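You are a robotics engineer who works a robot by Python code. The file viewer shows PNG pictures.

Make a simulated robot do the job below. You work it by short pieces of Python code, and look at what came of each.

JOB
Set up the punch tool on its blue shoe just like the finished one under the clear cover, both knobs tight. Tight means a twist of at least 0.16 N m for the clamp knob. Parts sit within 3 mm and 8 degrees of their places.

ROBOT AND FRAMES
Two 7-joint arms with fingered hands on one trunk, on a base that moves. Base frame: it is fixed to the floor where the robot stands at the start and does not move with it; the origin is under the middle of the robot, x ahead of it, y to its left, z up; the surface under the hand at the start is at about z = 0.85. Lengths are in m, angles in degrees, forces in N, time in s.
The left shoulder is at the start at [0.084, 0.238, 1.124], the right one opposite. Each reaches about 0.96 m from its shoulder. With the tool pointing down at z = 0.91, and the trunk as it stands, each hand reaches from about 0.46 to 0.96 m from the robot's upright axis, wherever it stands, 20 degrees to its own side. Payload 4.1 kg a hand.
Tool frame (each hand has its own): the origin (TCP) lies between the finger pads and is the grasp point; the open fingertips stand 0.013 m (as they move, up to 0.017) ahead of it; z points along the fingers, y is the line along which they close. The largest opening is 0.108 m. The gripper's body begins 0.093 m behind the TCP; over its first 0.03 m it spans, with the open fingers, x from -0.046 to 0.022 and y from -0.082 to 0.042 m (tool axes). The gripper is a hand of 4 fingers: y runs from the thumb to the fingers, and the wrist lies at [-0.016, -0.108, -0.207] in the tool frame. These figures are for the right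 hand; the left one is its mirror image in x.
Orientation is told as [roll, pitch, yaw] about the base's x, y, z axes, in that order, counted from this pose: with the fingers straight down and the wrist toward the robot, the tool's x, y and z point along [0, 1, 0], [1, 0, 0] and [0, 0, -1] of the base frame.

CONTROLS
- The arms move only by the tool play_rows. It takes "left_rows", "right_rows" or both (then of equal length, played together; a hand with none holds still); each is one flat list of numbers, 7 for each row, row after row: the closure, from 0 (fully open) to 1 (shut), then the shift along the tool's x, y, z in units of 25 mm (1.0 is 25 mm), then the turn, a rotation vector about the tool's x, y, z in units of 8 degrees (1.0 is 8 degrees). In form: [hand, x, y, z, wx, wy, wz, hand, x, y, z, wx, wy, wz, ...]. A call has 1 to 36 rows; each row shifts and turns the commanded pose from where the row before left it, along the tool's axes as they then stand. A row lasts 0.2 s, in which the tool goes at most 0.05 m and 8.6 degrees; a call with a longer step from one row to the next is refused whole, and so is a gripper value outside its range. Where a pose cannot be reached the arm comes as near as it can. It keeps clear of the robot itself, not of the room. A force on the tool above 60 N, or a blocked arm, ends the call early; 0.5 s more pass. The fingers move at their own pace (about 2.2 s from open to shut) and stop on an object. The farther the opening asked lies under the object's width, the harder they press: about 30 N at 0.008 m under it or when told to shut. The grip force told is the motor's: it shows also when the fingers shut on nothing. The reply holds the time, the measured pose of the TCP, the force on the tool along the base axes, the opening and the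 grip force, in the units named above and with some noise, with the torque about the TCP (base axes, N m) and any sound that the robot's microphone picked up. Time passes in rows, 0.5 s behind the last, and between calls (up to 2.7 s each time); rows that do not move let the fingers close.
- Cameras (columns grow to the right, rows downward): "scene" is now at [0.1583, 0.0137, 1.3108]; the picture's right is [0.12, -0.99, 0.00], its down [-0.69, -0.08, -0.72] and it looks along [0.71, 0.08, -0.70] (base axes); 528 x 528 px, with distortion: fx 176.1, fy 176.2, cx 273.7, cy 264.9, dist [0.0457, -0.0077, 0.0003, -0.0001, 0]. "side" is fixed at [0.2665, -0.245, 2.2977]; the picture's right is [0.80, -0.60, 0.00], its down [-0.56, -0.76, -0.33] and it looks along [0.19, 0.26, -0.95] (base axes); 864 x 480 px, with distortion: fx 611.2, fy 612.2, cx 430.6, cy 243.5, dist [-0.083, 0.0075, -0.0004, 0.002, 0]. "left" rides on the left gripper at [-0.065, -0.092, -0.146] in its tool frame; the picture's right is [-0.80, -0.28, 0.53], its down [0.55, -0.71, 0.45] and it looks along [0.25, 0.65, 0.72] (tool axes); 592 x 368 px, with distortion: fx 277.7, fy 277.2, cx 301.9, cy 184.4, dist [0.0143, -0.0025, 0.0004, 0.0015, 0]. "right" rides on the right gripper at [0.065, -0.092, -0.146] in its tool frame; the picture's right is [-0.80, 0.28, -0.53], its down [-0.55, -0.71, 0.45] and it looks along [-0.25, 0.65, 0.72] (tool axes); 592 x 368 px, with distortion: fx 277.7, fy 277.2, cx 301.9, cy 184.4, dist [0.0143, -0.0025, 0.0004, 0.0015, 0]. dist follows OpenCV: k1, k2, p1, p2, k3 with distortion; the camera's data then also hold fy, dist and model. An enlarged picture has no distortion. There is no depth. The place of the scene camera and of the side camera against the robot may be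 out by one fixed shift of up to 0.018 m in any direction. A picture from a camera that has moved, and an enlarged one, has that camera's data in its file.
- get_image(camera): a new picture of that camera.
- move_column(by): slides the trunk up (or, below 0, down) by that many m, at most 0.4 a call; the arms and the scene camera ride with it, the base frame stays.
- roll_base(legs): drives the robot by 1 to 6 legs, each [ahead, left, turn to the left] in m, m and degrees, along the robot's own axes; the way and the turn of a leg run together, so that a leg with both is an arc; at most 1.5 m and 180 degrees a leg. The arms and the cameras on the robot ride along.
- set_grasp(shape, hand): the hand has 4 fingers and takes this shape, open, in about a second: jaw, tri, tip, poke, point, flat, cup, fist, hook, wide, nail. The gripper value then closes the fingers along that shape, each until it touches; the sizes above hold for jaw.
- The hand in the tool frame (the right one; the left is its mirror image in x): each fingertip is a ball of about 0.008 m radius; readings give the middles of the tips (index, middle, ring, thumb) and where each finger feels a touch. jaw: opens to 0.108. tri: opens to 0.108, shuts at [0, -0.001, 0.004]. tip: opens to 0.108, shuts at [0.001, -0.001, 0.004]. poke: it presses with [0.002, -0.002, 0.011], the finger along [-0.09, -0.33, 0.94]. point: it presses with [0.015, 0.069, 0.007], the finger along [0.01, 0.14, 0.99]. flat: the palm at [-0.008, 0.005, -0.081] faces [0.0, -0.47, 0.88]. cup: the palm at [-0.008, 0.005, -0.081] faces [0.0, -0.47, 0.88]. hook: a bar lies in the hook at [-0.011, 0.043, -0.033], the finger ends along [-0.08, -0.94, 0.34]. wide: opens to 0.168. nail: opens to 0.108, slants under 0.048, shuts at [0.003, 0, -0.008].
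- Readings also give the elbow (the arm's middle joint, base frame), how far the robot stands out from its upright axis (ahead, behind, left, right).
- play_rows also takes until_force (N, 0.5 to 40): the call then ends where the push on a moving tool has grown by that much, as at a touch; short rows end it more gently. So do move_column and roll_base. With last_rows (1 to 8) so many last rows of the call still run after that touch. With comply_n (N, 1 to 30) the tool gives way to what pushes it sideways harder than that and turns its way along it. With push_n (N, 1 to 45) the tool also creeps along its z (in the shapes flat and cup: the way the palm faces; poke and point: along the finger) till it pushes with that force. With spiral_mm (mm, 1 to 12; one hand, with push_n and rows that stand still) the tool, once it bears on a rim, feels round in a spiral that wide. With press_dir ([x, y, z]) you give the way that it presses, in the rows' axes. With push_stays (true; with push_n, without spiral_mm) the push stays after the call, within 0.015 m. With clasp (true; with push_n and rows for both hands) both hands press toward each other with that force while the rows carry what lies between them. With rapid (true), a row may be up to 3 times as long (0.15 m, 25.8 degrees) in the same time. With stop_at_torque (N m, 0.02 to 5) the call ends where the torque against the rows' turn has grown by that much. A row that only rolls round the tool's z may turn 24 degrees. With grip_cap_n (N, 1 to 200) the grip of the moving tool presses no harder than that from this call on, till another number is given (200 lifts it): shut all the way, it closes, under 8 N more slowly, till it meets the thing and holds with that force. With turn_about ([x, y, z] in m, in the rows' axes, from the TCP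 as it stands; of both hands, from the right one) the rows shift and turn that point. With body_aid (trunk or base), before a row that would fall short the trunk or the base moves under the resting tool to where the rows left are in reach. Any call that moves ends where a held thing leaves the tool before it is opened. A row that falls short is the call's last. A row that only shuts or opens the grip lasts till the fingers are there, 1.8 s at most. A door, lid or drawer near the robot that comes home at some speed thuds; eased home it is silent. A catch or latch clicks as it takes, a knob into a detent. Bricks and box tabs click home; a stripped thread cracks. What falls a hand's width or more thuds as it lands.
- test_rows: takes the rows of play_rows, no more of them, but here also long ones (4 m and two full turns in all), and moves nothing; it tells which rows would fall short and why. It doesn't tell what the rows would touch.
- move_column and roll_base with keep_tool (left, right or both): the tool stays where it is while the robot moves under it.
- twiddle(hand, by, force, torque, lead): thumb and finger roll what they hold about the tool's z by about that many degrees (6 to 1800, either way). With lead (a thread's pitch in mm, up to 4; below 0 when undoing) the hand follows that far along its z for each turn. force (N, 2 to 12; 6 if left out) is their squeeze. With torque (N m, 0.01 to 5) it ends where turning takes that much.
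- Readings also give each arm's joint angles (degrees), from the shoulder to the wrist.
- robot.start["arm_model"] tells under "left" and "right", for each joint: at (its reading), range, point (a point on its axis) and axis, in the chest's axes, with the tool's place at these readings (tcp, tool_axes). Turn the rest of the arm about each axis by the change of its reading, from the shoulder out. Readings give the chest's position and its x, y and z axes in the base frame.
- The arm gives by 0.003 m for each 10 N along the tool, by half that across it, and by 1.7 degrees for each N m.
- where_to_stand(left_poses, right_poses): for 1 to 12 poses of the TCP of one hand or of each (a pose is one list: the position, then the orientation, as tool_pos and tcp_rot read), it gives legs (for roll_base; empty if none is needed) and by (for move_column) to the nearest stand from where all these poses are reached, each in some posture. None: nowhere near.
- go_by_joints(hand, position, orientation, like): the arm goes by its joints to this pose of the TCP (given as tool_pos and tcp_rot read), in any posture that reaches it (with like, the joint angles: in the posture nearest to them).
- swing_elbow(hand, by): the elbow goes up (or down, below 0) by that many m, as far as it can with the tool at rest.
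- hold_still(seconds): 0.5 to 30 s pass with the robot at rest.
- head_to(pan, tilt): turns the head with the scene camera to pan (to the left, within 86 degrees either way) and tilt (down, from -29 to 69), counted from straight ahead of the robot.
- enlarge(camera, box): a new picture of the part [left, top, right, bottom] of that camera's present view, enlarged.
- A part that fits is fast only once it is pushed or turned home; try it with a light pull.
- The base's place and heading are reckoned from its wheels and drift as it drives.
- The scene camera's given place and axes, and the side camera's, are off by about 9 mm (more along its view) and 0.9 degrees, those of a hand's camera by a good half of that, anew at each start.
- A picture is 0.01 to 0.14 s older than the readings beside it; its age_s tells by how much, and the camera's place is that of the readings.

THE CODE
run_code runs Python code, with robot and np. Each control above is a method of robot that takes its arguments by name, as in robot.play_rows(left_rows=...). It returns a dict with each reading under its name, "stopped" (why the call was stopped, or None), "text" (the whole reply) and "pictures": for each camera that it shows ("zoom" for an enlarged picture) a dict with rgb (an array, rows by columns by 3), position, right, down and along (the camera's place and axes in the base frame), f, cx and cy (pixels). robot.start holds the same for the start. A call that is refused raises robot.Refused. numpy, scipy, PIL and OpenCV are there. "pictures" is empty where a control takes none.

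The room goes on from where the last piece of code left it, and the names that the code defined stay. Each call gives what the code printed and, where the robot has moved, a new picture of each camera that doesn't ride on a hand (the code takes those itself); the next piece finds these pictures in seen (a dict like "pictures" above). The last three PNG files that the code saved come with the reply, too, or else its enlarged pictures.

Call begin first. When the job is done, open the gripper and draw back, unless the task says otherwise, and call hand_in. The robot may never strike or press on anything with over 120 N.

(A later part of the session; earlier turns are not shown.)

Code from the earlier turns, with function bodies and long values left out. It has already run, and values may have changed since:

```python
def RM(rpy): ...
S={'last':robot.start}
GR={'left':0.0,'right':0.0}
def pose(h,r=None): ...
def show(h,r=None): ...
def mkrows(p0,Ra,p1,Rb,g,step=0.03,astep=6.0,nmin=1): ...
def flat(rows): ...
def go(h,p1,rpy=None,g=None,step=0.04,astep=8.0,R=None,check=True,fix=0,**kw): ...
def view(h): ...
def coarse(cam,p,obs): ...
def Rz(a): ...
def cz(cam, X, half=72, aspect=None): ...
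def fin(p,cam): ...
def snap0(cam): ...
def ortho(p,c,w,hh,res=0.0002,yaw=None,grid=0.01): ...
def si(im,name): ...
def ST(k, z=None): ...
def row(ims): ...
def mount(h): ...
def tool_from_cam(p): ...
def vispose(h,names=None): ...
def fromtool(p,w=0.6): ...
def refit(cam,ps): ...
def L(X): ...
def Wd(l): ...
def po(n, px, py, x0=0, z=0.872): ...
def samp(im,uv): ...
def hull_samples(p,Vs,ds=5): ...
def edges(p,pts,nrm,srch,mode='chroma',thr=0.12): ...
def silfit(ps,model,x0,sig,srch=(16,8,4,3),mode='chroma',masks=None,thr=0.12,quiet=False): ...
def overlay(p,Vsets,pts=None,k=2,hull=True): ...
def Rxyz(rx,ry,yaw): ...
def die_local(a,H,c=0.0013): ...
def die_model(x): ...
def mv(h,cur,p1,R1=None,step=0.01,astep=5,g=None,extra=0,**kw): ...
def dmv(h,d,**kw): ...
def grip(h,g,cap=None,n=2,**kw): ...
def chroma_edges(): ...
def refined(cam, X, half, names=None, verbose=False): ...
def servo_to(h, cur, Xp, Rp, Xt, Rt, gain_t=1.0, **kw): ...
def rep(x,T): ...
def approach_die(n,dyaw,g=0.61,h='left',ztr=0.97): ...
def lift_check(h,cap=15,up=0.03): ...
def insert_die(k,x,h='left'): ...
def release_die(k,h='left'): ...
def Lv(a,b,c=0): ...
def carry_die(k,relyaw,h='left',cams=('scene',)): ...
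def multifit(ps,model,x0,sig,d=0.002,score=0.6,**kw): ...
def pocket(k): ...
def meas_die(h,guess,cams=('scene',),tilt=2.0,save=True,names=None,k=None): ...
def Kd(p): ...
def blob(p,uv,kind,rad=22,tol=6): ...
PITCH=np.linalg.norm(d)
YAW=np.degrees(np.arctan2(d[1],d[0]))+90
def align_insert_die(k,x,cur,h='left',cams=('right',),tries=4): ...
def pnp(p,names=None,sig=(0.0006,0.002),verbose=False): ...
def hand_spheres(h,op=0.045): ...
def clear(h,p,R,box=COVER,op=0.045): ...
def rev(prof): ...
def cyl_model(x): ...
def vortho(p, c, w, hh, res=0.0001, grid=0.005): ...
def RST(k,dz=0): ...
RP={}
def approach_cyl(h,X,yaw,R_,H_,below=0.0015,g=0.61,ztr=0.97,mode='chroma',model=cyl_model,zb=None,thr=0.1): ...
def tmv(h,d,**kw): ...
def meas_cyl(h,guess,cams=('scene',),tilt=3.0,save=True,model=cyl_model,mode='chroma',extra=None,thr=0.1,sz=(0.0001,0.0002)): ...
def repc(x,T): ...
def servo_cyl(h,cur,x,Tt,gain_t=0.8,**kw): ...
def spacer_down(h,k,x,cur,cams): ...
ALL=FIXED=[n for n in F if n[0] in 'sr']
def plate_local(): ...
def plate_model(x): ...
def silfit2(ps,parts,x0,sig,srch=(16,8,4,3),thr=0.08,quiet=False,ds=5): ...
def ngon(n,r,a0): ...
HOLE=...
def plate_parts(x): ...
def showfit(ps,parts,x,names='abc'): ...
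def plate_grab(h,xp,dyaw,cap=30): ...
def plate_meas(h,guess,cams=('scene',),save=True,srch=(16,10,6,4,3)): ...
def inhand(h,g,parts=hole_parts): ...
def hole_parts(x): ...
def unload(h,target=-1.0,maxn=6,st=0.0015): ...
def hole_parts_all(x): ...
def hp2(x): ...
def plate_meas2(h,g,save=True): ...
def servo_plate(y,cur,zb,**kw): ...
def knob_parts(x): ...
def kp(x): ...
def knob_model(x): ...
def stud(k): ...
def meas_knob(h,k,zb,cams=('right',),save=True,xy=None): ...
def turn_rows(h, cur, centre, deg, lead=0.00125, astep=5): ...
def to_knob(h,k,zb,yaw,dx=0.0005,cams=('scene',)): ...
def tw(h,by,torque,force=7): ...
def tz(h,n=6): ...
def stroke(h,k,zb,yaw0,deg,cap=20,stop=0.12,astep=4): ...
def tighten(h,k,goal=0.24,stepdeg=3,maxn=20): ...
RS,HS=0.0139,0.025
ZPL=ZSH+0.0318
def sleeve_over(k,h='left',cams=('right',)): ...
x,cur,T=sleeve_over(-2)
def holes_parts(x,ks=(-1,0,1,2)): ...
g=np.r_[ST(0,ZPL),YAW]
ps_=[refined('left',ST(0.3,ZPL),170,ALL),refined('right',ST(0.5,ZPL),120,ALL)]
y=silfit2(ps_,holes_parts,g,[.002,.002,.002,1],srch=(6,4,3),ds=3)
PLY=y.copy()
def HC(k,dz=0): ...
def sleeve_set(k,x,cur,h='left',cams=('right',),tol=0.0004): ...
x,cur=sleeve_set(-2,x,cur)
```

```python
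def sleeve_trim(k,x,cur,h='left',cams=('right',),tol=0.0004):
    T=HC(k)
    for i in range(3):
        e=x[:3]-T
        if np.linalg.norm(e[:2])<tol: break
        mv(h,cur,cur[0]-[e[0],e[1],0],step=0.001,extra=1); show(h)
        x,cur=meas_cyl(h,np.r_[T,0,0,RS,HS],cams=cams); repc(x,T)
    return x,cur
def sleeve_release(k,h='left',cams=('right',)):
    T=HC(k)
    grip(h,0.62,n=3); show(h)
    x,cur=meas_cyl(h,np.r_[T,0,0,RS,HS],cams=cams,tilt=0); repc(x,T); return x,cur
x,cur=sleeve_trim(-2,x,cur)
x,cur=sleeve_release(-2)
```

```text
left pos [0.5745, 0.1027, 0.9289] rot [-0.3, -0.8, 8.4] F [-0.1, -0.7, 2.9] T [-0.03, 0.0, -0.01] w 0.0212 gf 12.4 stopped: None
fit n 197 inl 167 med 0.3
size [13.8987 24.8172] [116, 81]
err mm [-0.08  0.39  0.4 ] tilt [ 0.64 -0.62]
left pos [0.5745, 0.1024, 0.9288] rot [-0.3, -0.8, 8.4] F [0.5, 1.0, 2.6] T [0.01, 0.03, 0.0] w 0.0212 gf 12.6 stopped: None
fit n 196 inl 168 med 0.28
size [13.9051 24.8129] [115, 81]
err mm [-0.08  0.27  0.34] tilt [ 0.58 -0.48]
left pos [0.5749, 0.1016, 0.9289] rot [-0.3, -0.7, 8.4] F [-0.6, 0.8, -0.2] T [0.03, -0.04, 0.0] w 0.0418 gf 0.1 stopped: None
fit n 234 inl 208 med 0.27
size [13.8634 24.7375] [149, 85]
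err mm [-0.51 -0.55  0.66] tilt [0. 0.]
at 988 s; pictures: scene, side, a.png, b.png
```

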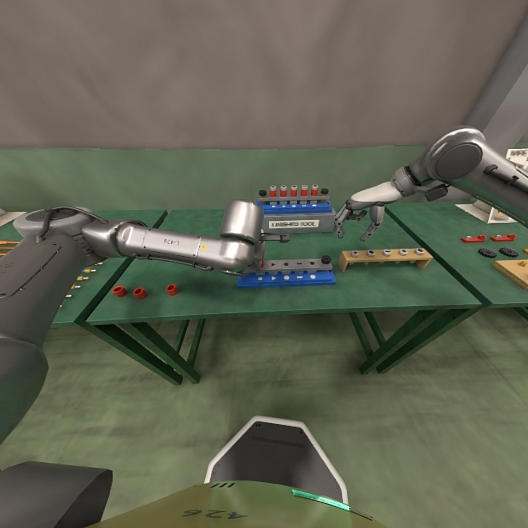

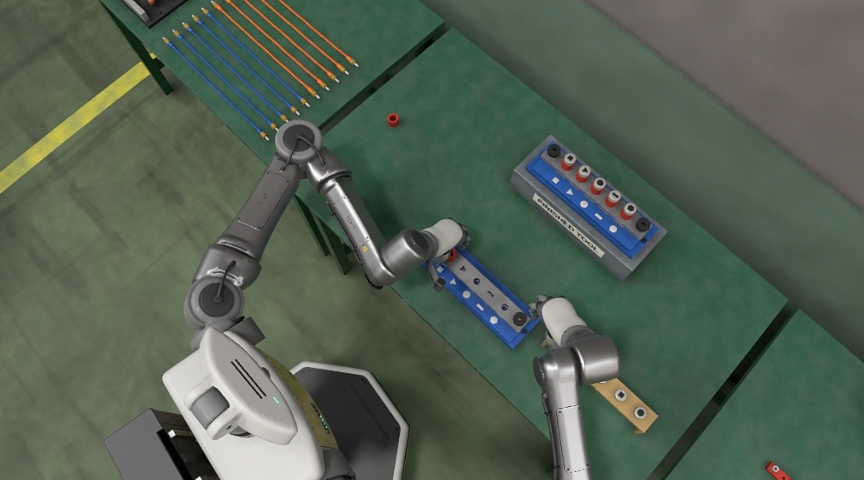

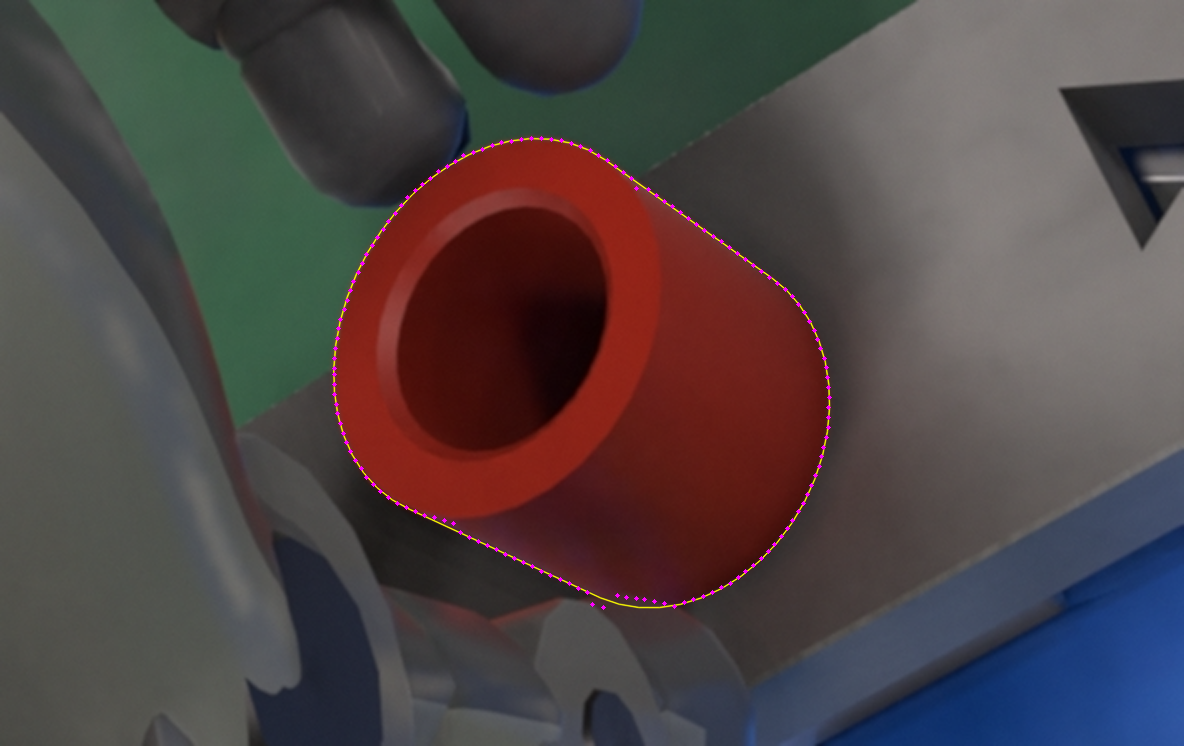

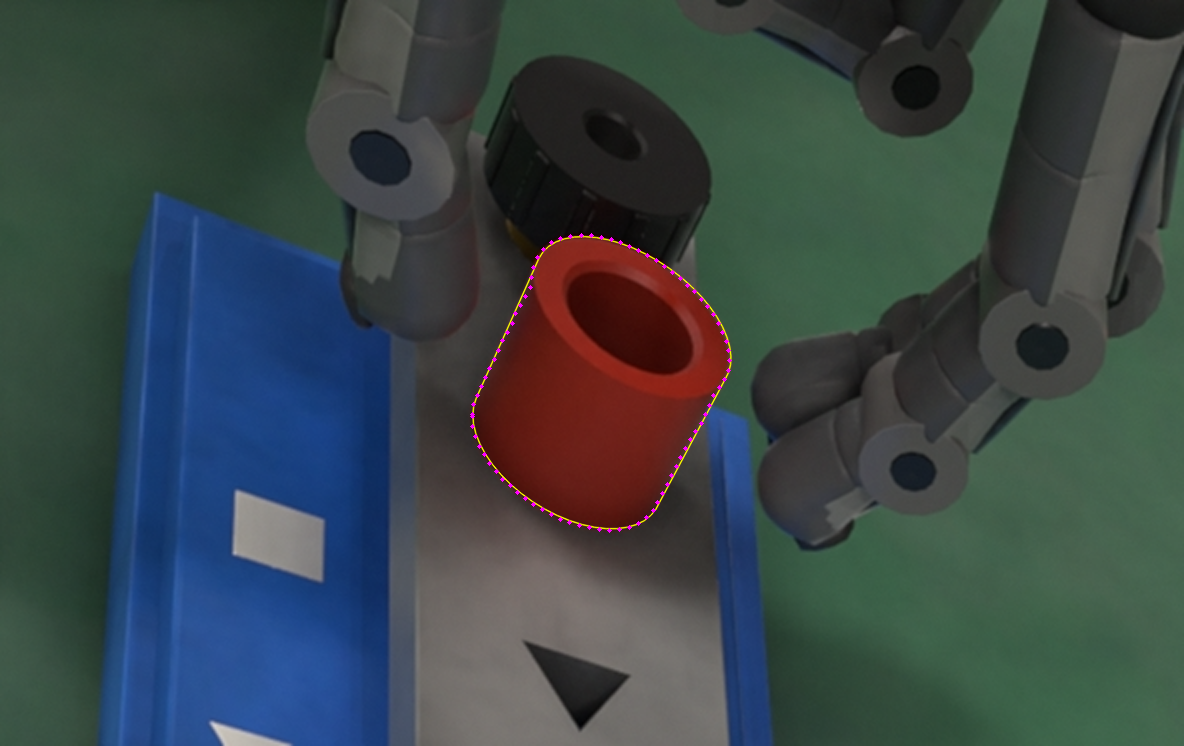

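```python
dmv('left',[0,0,0.025],step=0.008)
c=pose('left'); go('left',[c[0][0],c[0][1],0.99],step=0.02)
p=refined('right',HC(-2,0.012),60,ALL)
xx=silfit([p],cyl_model,np.r_[HC(-2),0,0,RS,HS],[.002,.002,0,0,0,0.0001,0.0002],thr=0.1); repc(xx,HC(-2)); print(xx[5:])
print(RP)
x=approach_cyl('left',RP['r4'],20,RS,HS,below=0.003,g=0.6,ztr=0.985)
```

```text
fit n 85 inl 85 med 0.13
err mm [-0.44 -0.02  0.  ] tilt [0. 0.]
[0.0139 0.0251]
{'b1': array([0.8876, 0.3819, 0.8495, 0.    , 0.    , 0.0138, 0.0203]), 'b2': array([ 0.7412, -0.1921,  0.8495,  0.    ,  0.    ,  0.0138,  0.0204]), 'r1': array([0.4601, 0.5222, 0.8495, 0.    , 0.    , 0.014 , 0.025 ]), 'r2': array([0.4574, 0.4576, 0.8495, 0.    , 0.    , 0.0138, 0.0262]), 'r3': array([0.4796, 0.3683, 0.8495, 0.    , 0.    , 0.0138, 0.0253]), 'r4': array([0.6937, 0.5005, 0.8495, 0.    , 0.    , 0.0145, 0.0252]), 'r5': array([0.7374, 0.3255, 0.8495, 0.    , 0.    , 0.0139, 0.0252])}
fit n 134 inl 121 med 0.16
[0.6937 0.5033 0.8493 0.     0.     0.0139 0.0248]
fit n 151 inl 149 med 0.12
[0.6938 0.504  0.8488 0.     0.     0.0139 0.0247]
fit n 156 inl 156 med 0.1
top in tool [ 0.9  0.8 -2.7]
left pos [0.6932, 0.5034, 0.8716] rot [0.2, 0.0, 19.9] F [0.3, 0.5, -0.6] T [0.03, -0.01, 0.0] w 0.0431 gf 0.0 stopped: None
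at 999 s; pictures: scene, side, a.png
```

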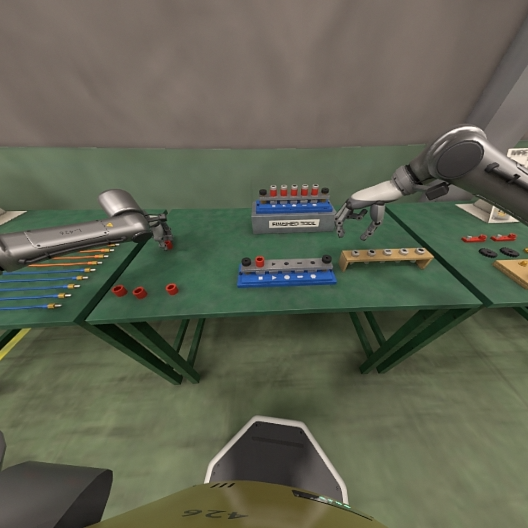

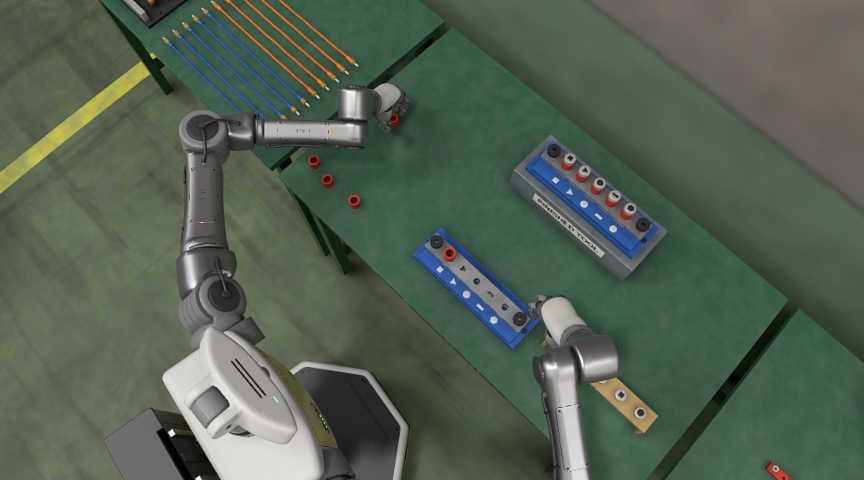

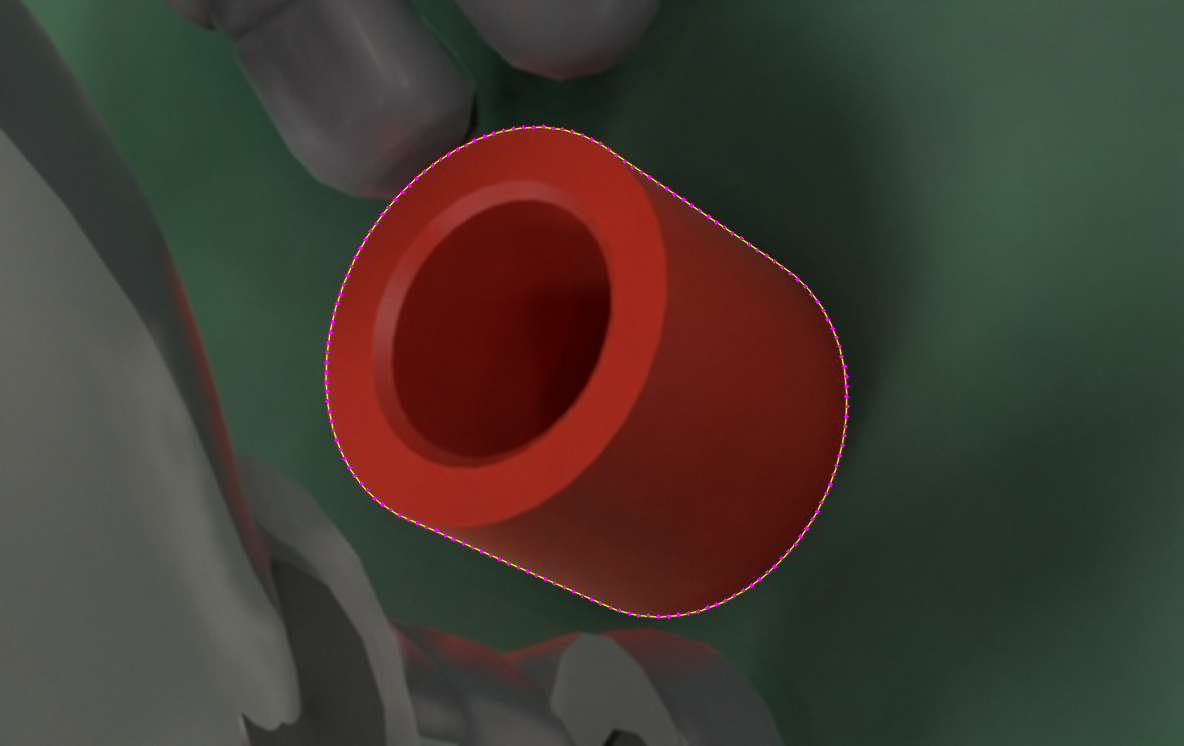

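```python
def pick_up(h='left',cap=12):
    lift_check(h,cap=cap,up=0.03)
    w=S['last'][h+'_gripper_width']
    if not 0.017<w<0.026: raise RuntimeError('width %s'%w)
    c=pose(h); go(h,[c[0][0],c[0][1],0.99],step=0.02)
def observer(k):
    go('right',np.array([0.61,-0.17,1.02])+Lv(0,-(k+2)*PITCH,0),[0,0,70],step=0.02)
pick_up(); observer(-1)
x,cur,T=sleeve_over(-1)
```

```text
[[-0.0064, 0.0113, 0.0036], [0.0064, 0.0109, 0.0031], None, [0.0005, -0.0148, 0.003]]
left pos [0.6932, 0.5035, 0.8721] rot [0.2, -0.1, 19.9] F [0.2, -0.4, 1.1] T [-0.02, 0.0, 0.03] w 0.0209 gf 11.9 stopped: None
mean F [0.2, -0.13, 0.2] w 0.0202
T [0.5801 0.0568 0.9073]
left pos [0.581, 0.0552, 0.9433] rot [-0.1, 0.1, 8.5] F [0.3, -0.3, 0.2] T [-0.01, -0.03, -0.04] w 0.019 gf 11.7 stopped: None
fit n 182 inl 155 med 0.24
size [13.8957 24.9426] [111, 71]
err mm [ 0.84 -0.45 13.21] tilt [0.48 0.82]
at 1013 s; pictures: scene, side, a.png, b.png
```

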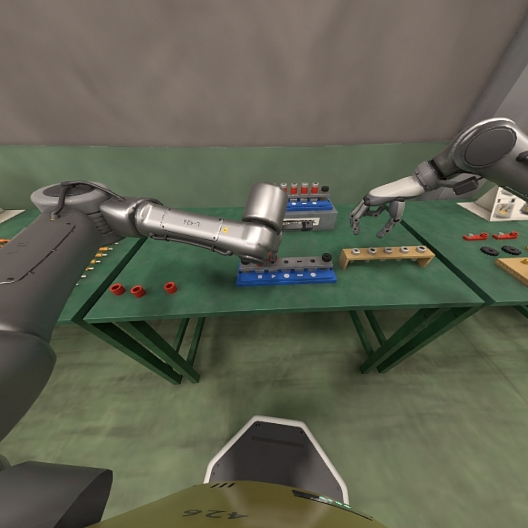

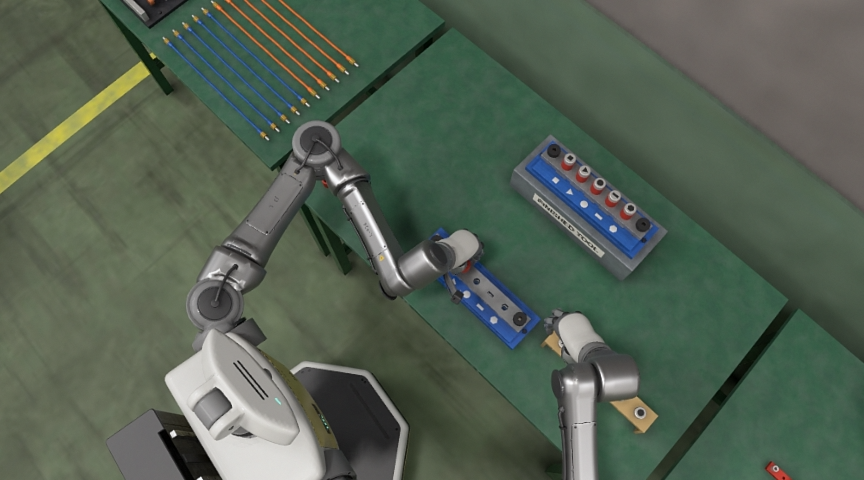

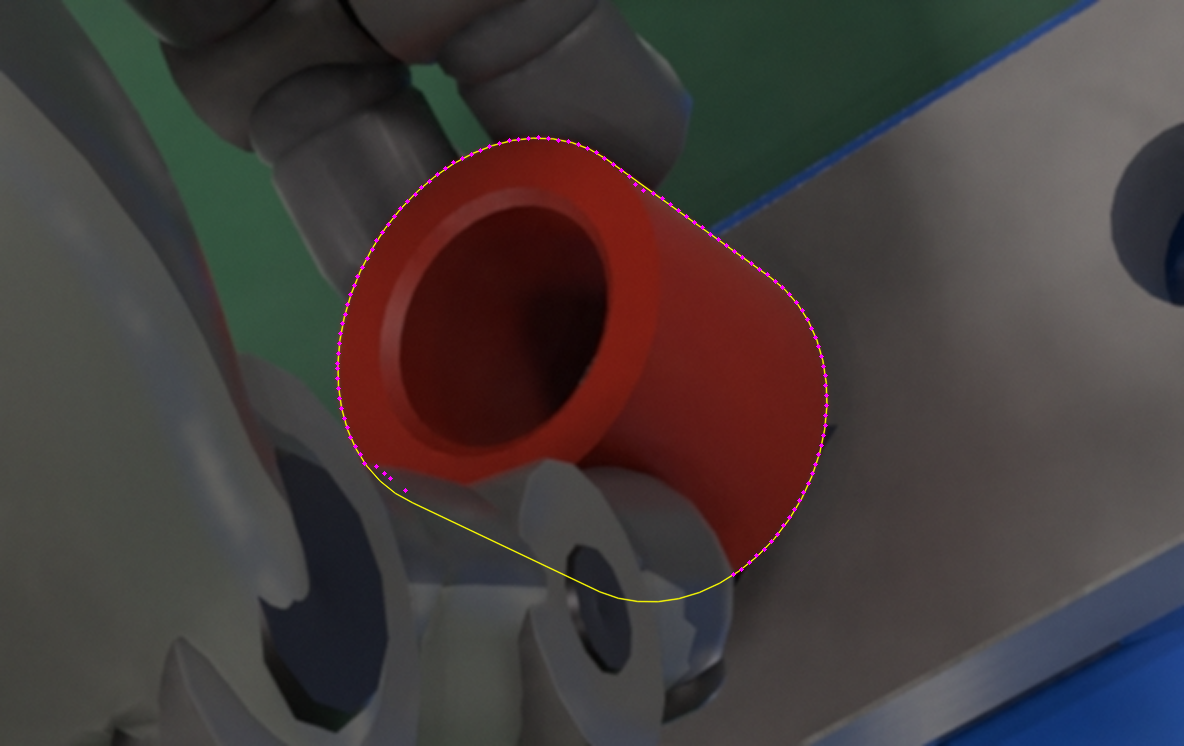

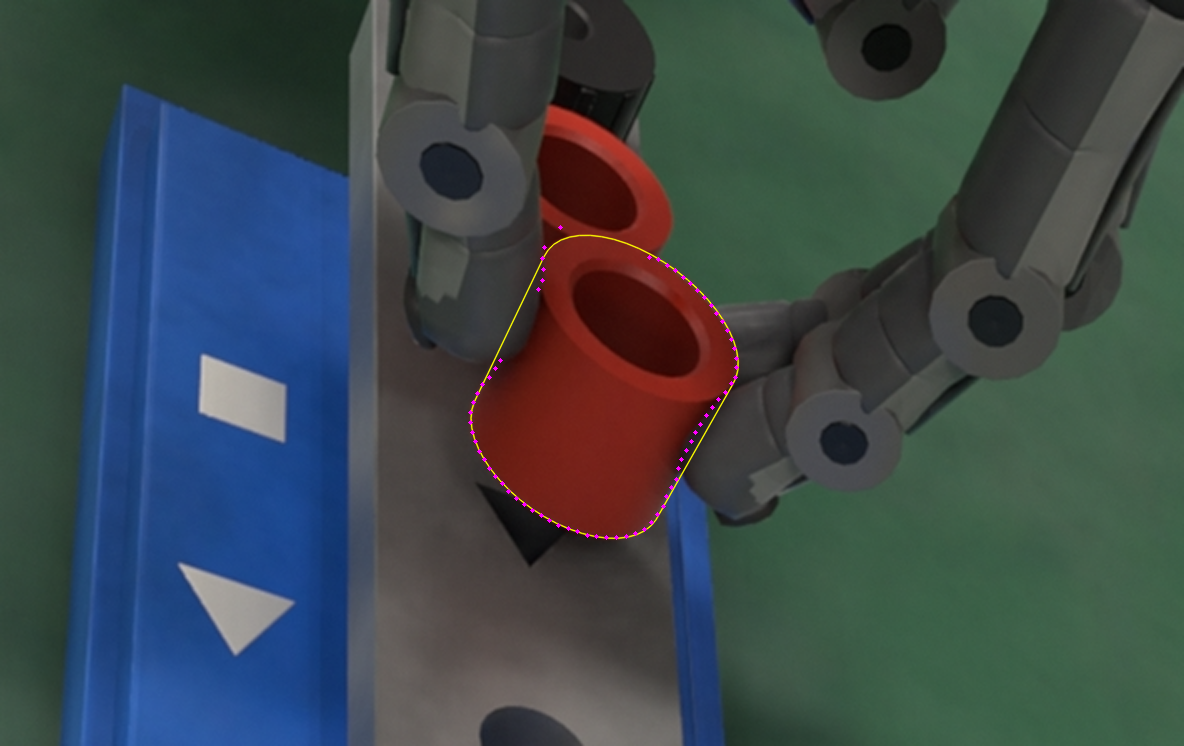

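```python
x,cur=sleeve_set(-1,x,cur)
x,cur=sleeve_trim(-1,x,cur)
x,cur=sleeve_release(-1)
```

```text
fit n 191 inl 166 med 0.18
size [13.8861 24.9721] [112, 79]
err mm [0.24 1.13 3.51] tilt [0.58 0.3 ]
fit n 189 inl 165 med 0.17
size [13.8954 24.9624] [110, 79]
err mm [0.57 0.28 2.13] tilt [ 0.12 -0.28]
fit n 191 inl 167 med 0.16
size [13.9175 24.9145] [112, 79]
err mm [-0.61  0.05  2.53] tilt [-0.9 -0.7]
fit n 191 inl 167 med 0.17
size [13.904  24.8916] [112, 79]
err mm [-0.05 -0.57  1.8 ] tilt [-0.63 -0.11]
fit n 194 inl 169 med 0.19
size [13.8984 24.9417] [115, 79]
err mm [ 0.02 -0.12  1.89] tilt [-0.02  0.04]
stopped in row 4 (left hand): the force on the tool changed by as much as was asked; the commanded pose now lies on the row's line, as far along as the tool got
left pos [0.5812, 0.0569, 0.9297] rot [0.6, -0.3, 8.6] F [-0.4, 0.3, -0.6] T [-0.01, 0.0, 0.01] w 0.0198 gf 12.2 stopped: stopped in row 4 (left hand): the force on the tool changed by as much as was asked; the commanded pose now lies on the row's line, as far along as the tool got
fit n 192 inl 168 med 0.22
size [13.9014 24.8876] [113, 79]
err mm [ 0.53 -0.55  0.07] tilt [ 0.3 -0.2]
left pos [0.58, 0.0568, 0.9303] rot [0.6, -0.3, 8.6] F [-1.0, -0.3, -1.7] T [0.01, -0.02, 0.04] w 0.0197 gf 12.1 stopped: None
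fit n 193 inl 168 med 0.23
size [13.9105 24.8807] [114, 79]
err mm [-0.48 -0.46  0.12] tilt [0.18 0.04]
left pos [0.5818, 0.058, 0.9292] rot [0.6, -0.3, 8.6] F [-0.4, -0.2, 0.1] T [0.0, 0.01, -0.01] w 0.0197 gf 11.6 stopped: None
fit n 194 inl 169 med 0.22
size [13.9033 24.8997] [115, 79]
err mm [0.54 0.53 0.25] tilt [0.11 0.17]
left pos [0.5817, 0.0553, 0.9305] rot [0.6, -0.3, 8.6] F [0.2, 0.2, -0.3] T [0.02, 0.02, 0.05] w 0.0197 gf 12.3 stopped: None
fit n 192 inl 169 med 0.23
size [13.9225 24.8954] [114, 78]
err mm [ 0.53 -0.27  0.36] tilt [0.14 0.1 ]
left pos [0.5817, 0.0553, 0.9305] rot [0.6, -0.3, 8.6] F [0.2, 0.0, 0.3] T [0.0, -0.02, 0.0] w 0.0405 gf 0.0 stopped: None
fit n 228 inl 200 med 0.27
size [13.9354 24.754 ] [143, 85]
err mm [ 0.43 -0.27  0.15] tilt [0. 0.]
at 1024 s; pictures: scene, side, a.png, b.png
```

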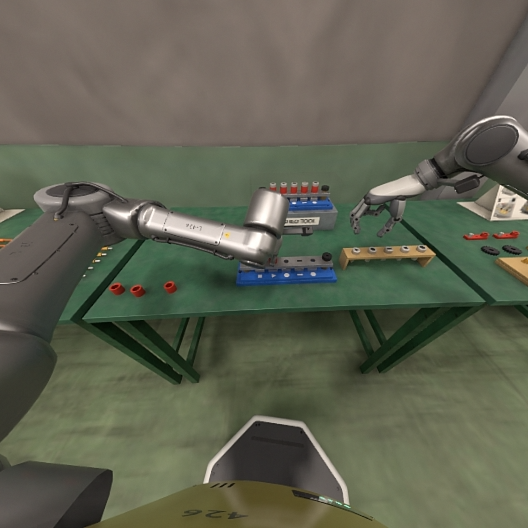

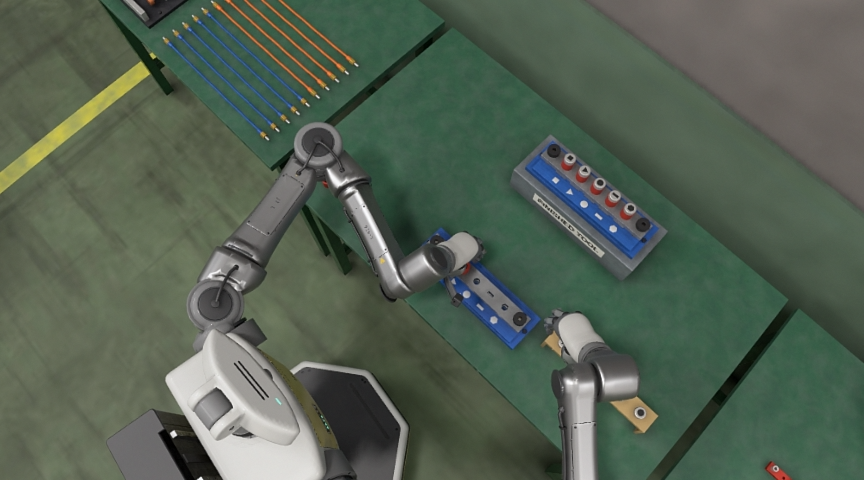

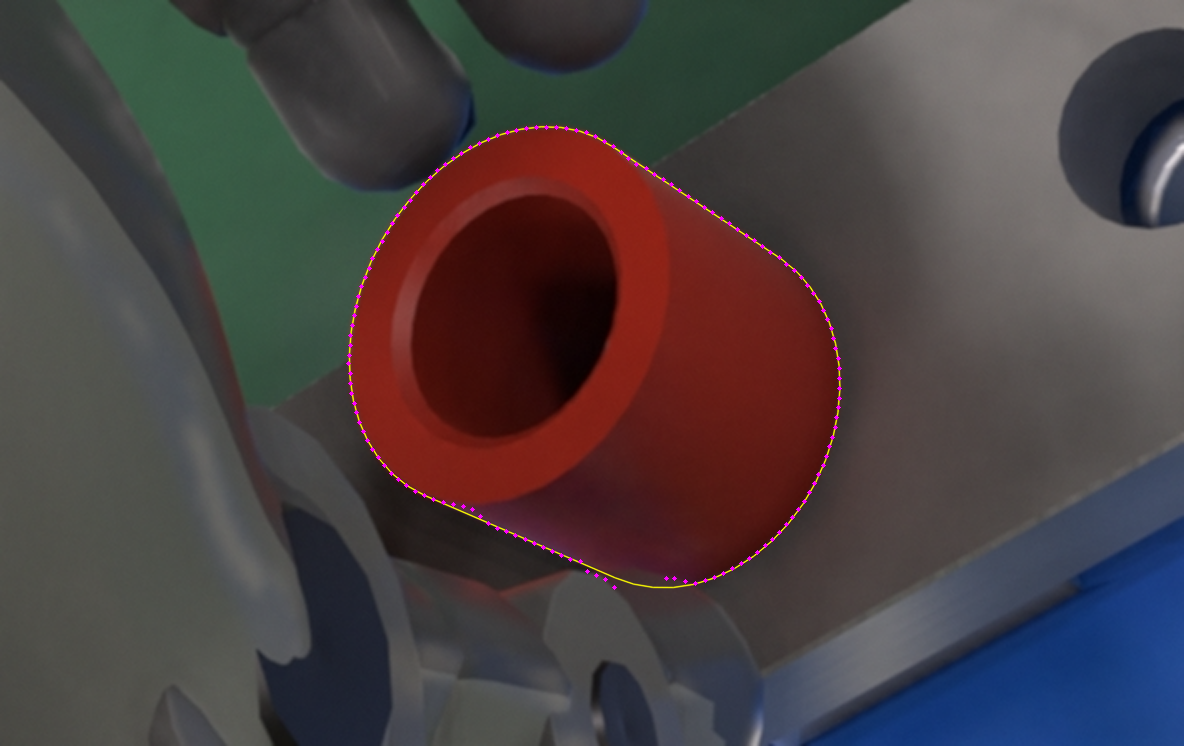

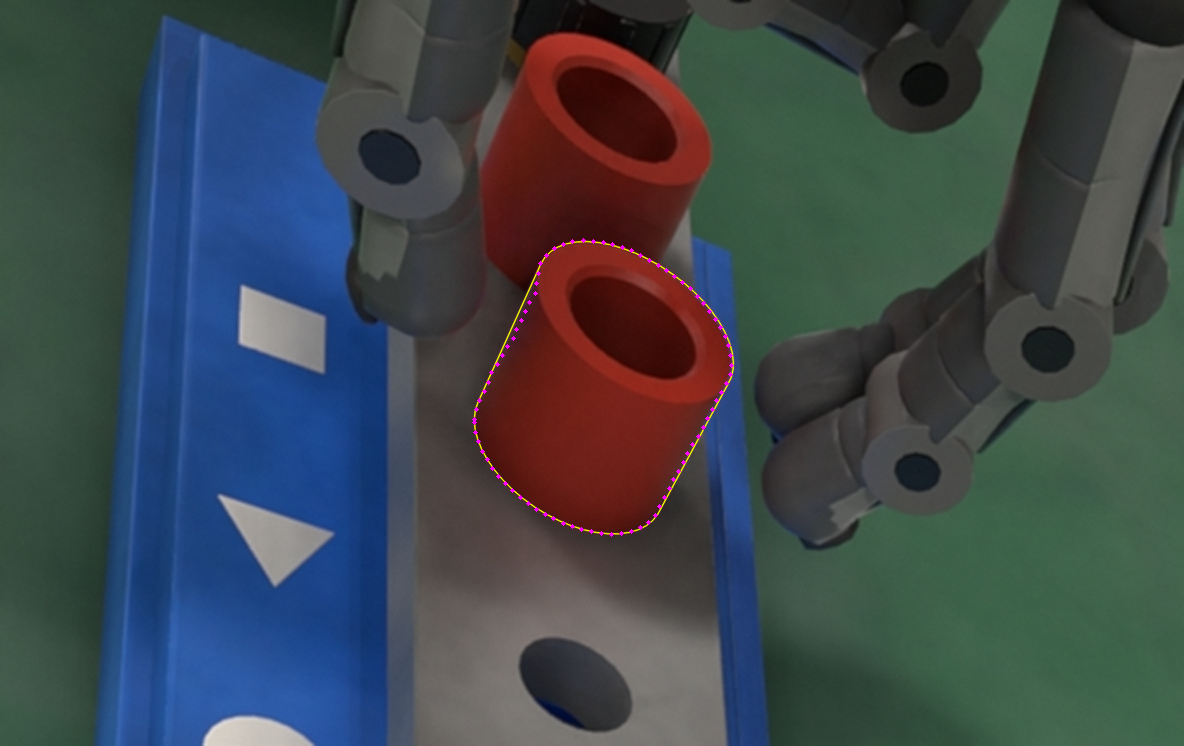

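```python
def lift_off(h='left',z=0.99):
    dmv(h,[0,0,0.025],step=0.008)
    c=pose(h); go(h,[c[0][0],c[0][1],z],step=0.02)
lift_off()
X=RP['r3'].copy(); X[1]+=0.002
x=approach_cyl('left',X,20,RS,HS,below=0.003,g=0.6,ztr=0.985)
print(S['last']['left_elbow'] if 'left_elbow' in S['last'] else [k for k in S['last']])
```

```text
Traceback (most recent call last):
  File "code102", line 6, in <module>
    x=approach_cyl('left',X,20,RS,HS,below=0.003,g=0.6,ztr=0.985)
  File "code54", line 6, in approach_cyl
    go(h,[X[0],X[1],ztr],[0,0,yaw],g=g,astep=7)
    ~~^^^^^^^^^^^^^^^^^^^^^^^^^^^^^^^^^^^^^^^^^
  File "code7", line 11, in go
    if not t.startswith('every row'): raise RuntimeError(t)
                                      ^^^^^^^^^^^^^^^^^^^^^
RuntimeError: left hand would fall short: row 5, 6, 7, 8, 9 (row 5: joint 4, 6 at its end (1 is at the shoulder); short by 0.013 m and 0.0 degrees; another posture of the arm reaches the last pose; with body_aid the robot looks for a place from which the rows are in reach)
left fingertips at the last pose, as now bent (base frame): [[0.51, 0.373, 0.98], [0.503, 0.391, 0.979], [0.465, 0.395, 1.044], [0.453, 0.364, 0.982]]
at 1026 s; pictures: scene, side
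```

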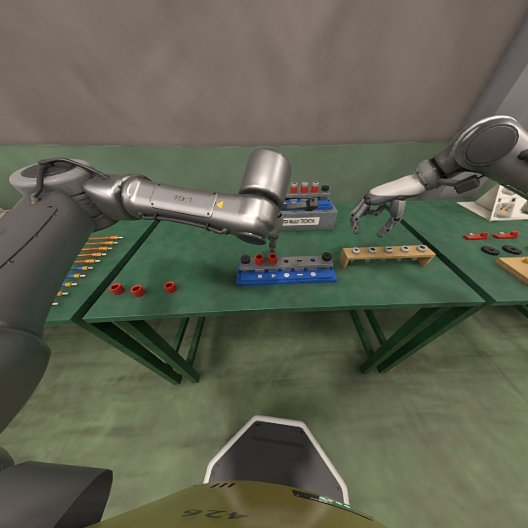

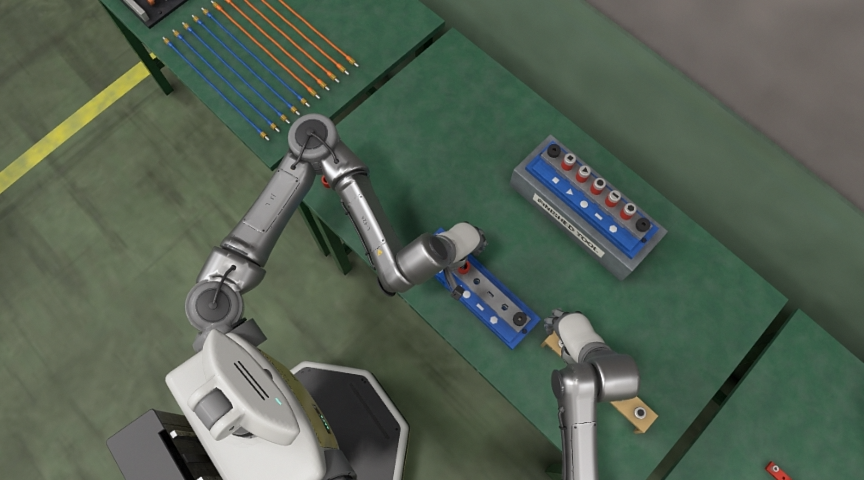

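```python
def test_path(h,wps):
    p0,R0=pose(h); rows=[]
    for p1,rpy in wps:
        R1=RM(rpy); rows+=mkrows(p0,R0,np.array(p1,float),R1,GR[h],0.06,12); p0,R0=np.array(p1,float),R1
    t=robot.test_rows(**{h+'_rows':flat(rows[:36])})['text']; return t.split('\n')[0][:170],len(rows)
for nm in ['r3','r2','r1']:
    X=RP[nm]
    for yaw in [0,-20,-40,-60]:
        print(nm,yaw,test_path('left',[([X[0],X[1],0.985],[0,0,yaw]),([X[0],X[1],0.87],[0,0,yaw])]))
print({k:v for k,v in S['last'].items() if 'elbow' in k or 'joint' in k})
```

```text
r3 0 ('left hand would fall short: row 4, 5, 6, 7 (row 4: joint 4, 6 at its end (1 is at the shoulder); short by 0.037 m and 1.0 degrees; another posture of the arm reaches the ', 8)
r3 -20 ('every row is in reach', 8)
r3 -40 ('every row is in reach', 8)
r3 -60 ('every row is in reach', 8)
r2 0 ('left hand would fall short: row 4, 5, 6 (row 4: joint 4, 6 at its end (1 is at the shoulder); short by 0.051 m and 1.0 degrees; another posture of the arm reaches the las', 9)
r2 -20 ('every row is in reach', 9)
r2 -40 ('every row is in reach', 9)
r2 -60 ('every row is in reach', 9)
r1 0 ('every row is in reach', 11)
r1 -20 ('every row is in reach', 11)
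r1 -40 ('every row is in reach', 11)
r1 -60 ('every row is in reach', 11)
{'left_joint angles': [84.7, 46.8, -70.6, 129.8, 58.3, -100.7, 105.3], 'left_elbow': [0.4384, 0.3936, 1.1628], 'right_joint angles': [62.1, 65.0, -35.8, 110.5, 101.4, -76.2, -12.6], 'right_elbow': [0.3425, -0.5246, 1.1084], "left joints allow a turn about the tool's z of": [260.0, -120.0]}
at 1026 s; pictures: scene, side
```

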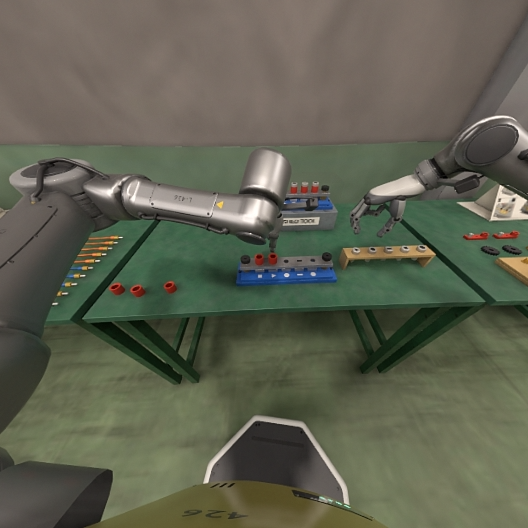

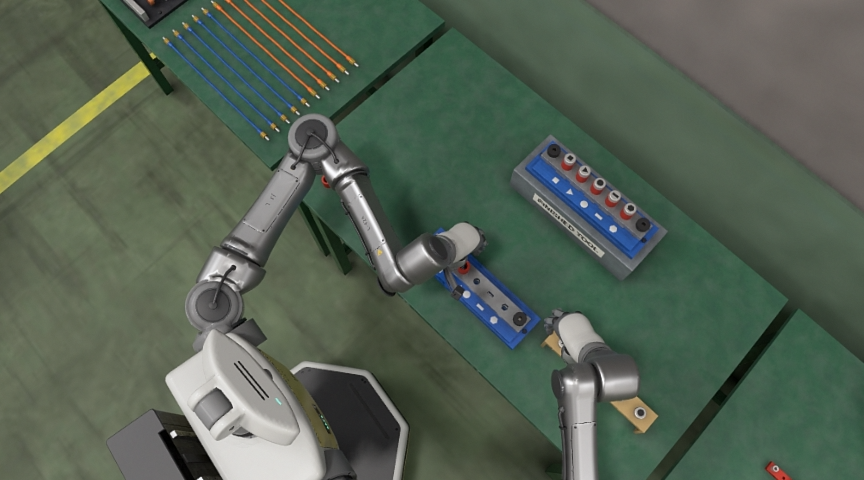

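```python
X=RP['r3'].copy(); X[1]+=0.002
x=approach_cyl('left',X,-40,RS,HS,below=0.003,g=0.6,ztr=0.985)
print({k:v for k,v in S['last'].items() if 'elbow' in k or 'joint' in k})
```

```text
fit n 141 inl 141 med 0.1
[0.479  0.369  0.849  0.     0.     0.0139 0.0248]
fit n 151 inl 147 med 0.13
[0.4793 0.369  0.8493 0.     0.     0.014  0.0248]
fit n 154 inl 147 med 0.15
top in tool [ 0.3 -1.3 -2.6]
left pos [0.4806, 0.3682, 0.8711] rot [0.4, 0.0, -40.1] F [0.7, 0.2, 0.4] T [-0.02, 0.01, -0.01] w 0.0419 gf 0.1 stopped: None
{'left_joint angles': [45.2, 104.1, -66.1, 137.2, 74.1, -28.1, 15.2], 'left_elbow': [0.1284, 0.6064, 1.215], 'right_joint angles': [62.0, 64.8, -35.9, 110.4, 101.2, -76.1, -12.8], 'right_elbow': [0.342, -0.5257, 1.1131], "left joints allow a turn about the tool's z of": [0.0, -30.0]}
at 1035 s; pictures: scene, side, a.png
```

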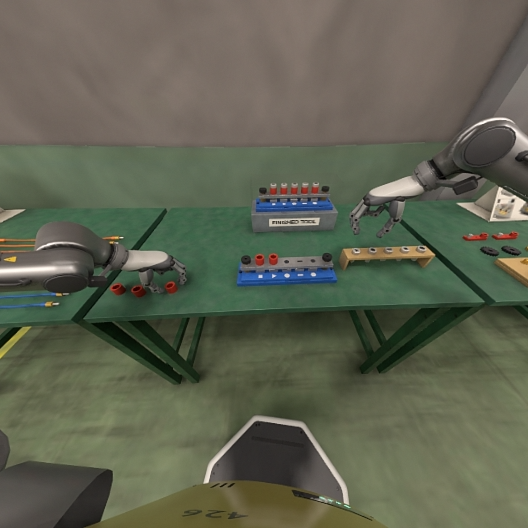

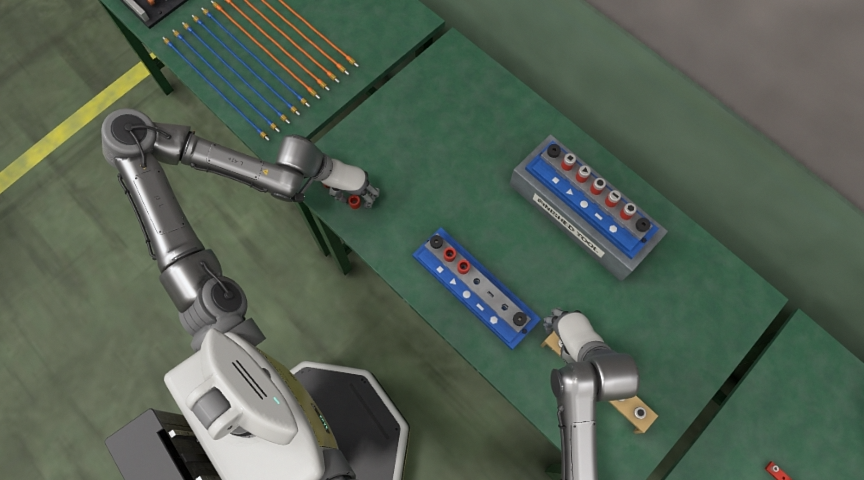

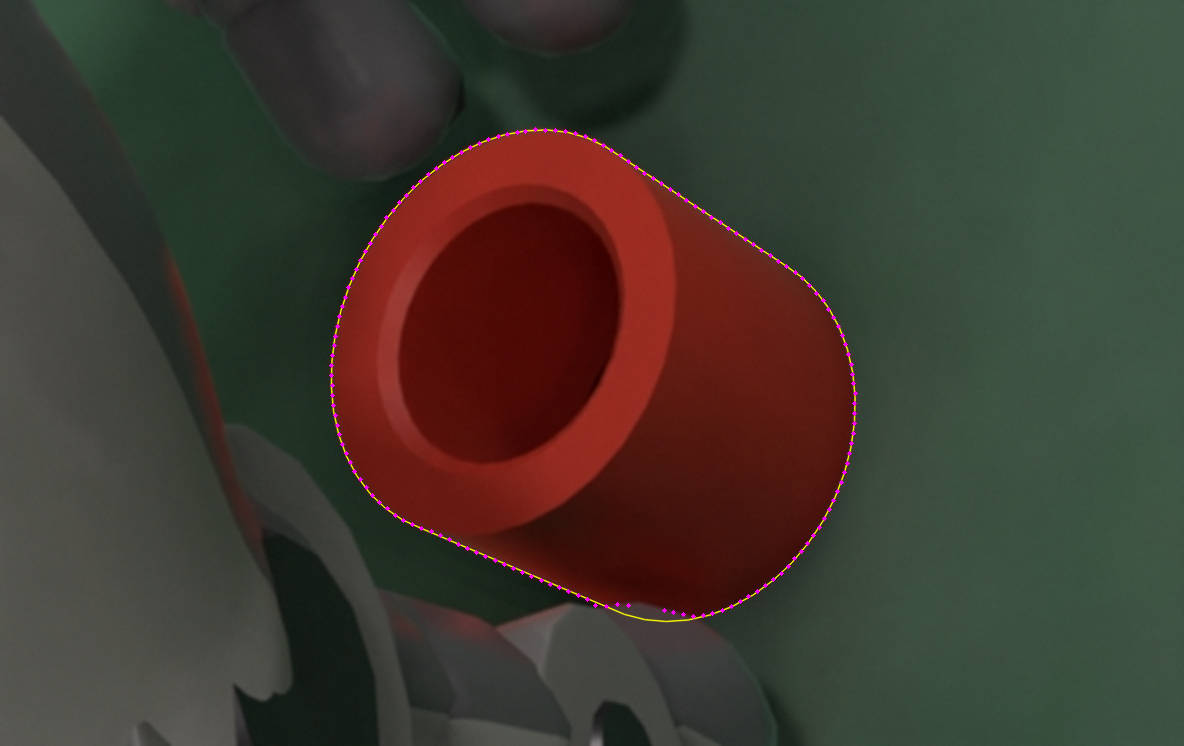

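```python
observer(0)
pick_up()
print(test_path('left',[(HC(0,0.083),[0,0,YAW]),(HC(0,0.022),[0,0,YAW])]))
go('left',[0.60,0.22,0.99],[0,0,-20],step=0.03)
x,cur,T=sleeve_over(0)
```

```text
[[-0.007, 0.0118, 0.0038], [0.0059, 0.0116, 0.0042], None, [0.0002, -0.0142, 0.0027]]
left pos [0.4805, 0.3682, 0.8712] rot [0.4, 0.0, -40.1] F [-0.6, -0.4, -0.9] T [0.03, -0.03, 0.03] w 0.021 gf 12.3 stopped: None
mean F [-0.11, 0.16, -0.3] w 0.0192
('every row is in reach', 9)
T [0.5866 0.0135 0.9073]
left pos [0.5871, 0.0148, 0.9407] rot [0.1, 0.1, 8.7] F [-0.6, 0.2, -0.3] T [0.03, 0.0, 0.01] w 0.0188 gf 11.1 stopped: None
fit n 188 inl 157 med 0.24
size [13.8691 24.9794] [115, 73]
err mm [ 0.71 -0.18 10.87] tilt [-1.96  0.77]
at 1050 s; pictures: scene, side, a.png, b.png
```

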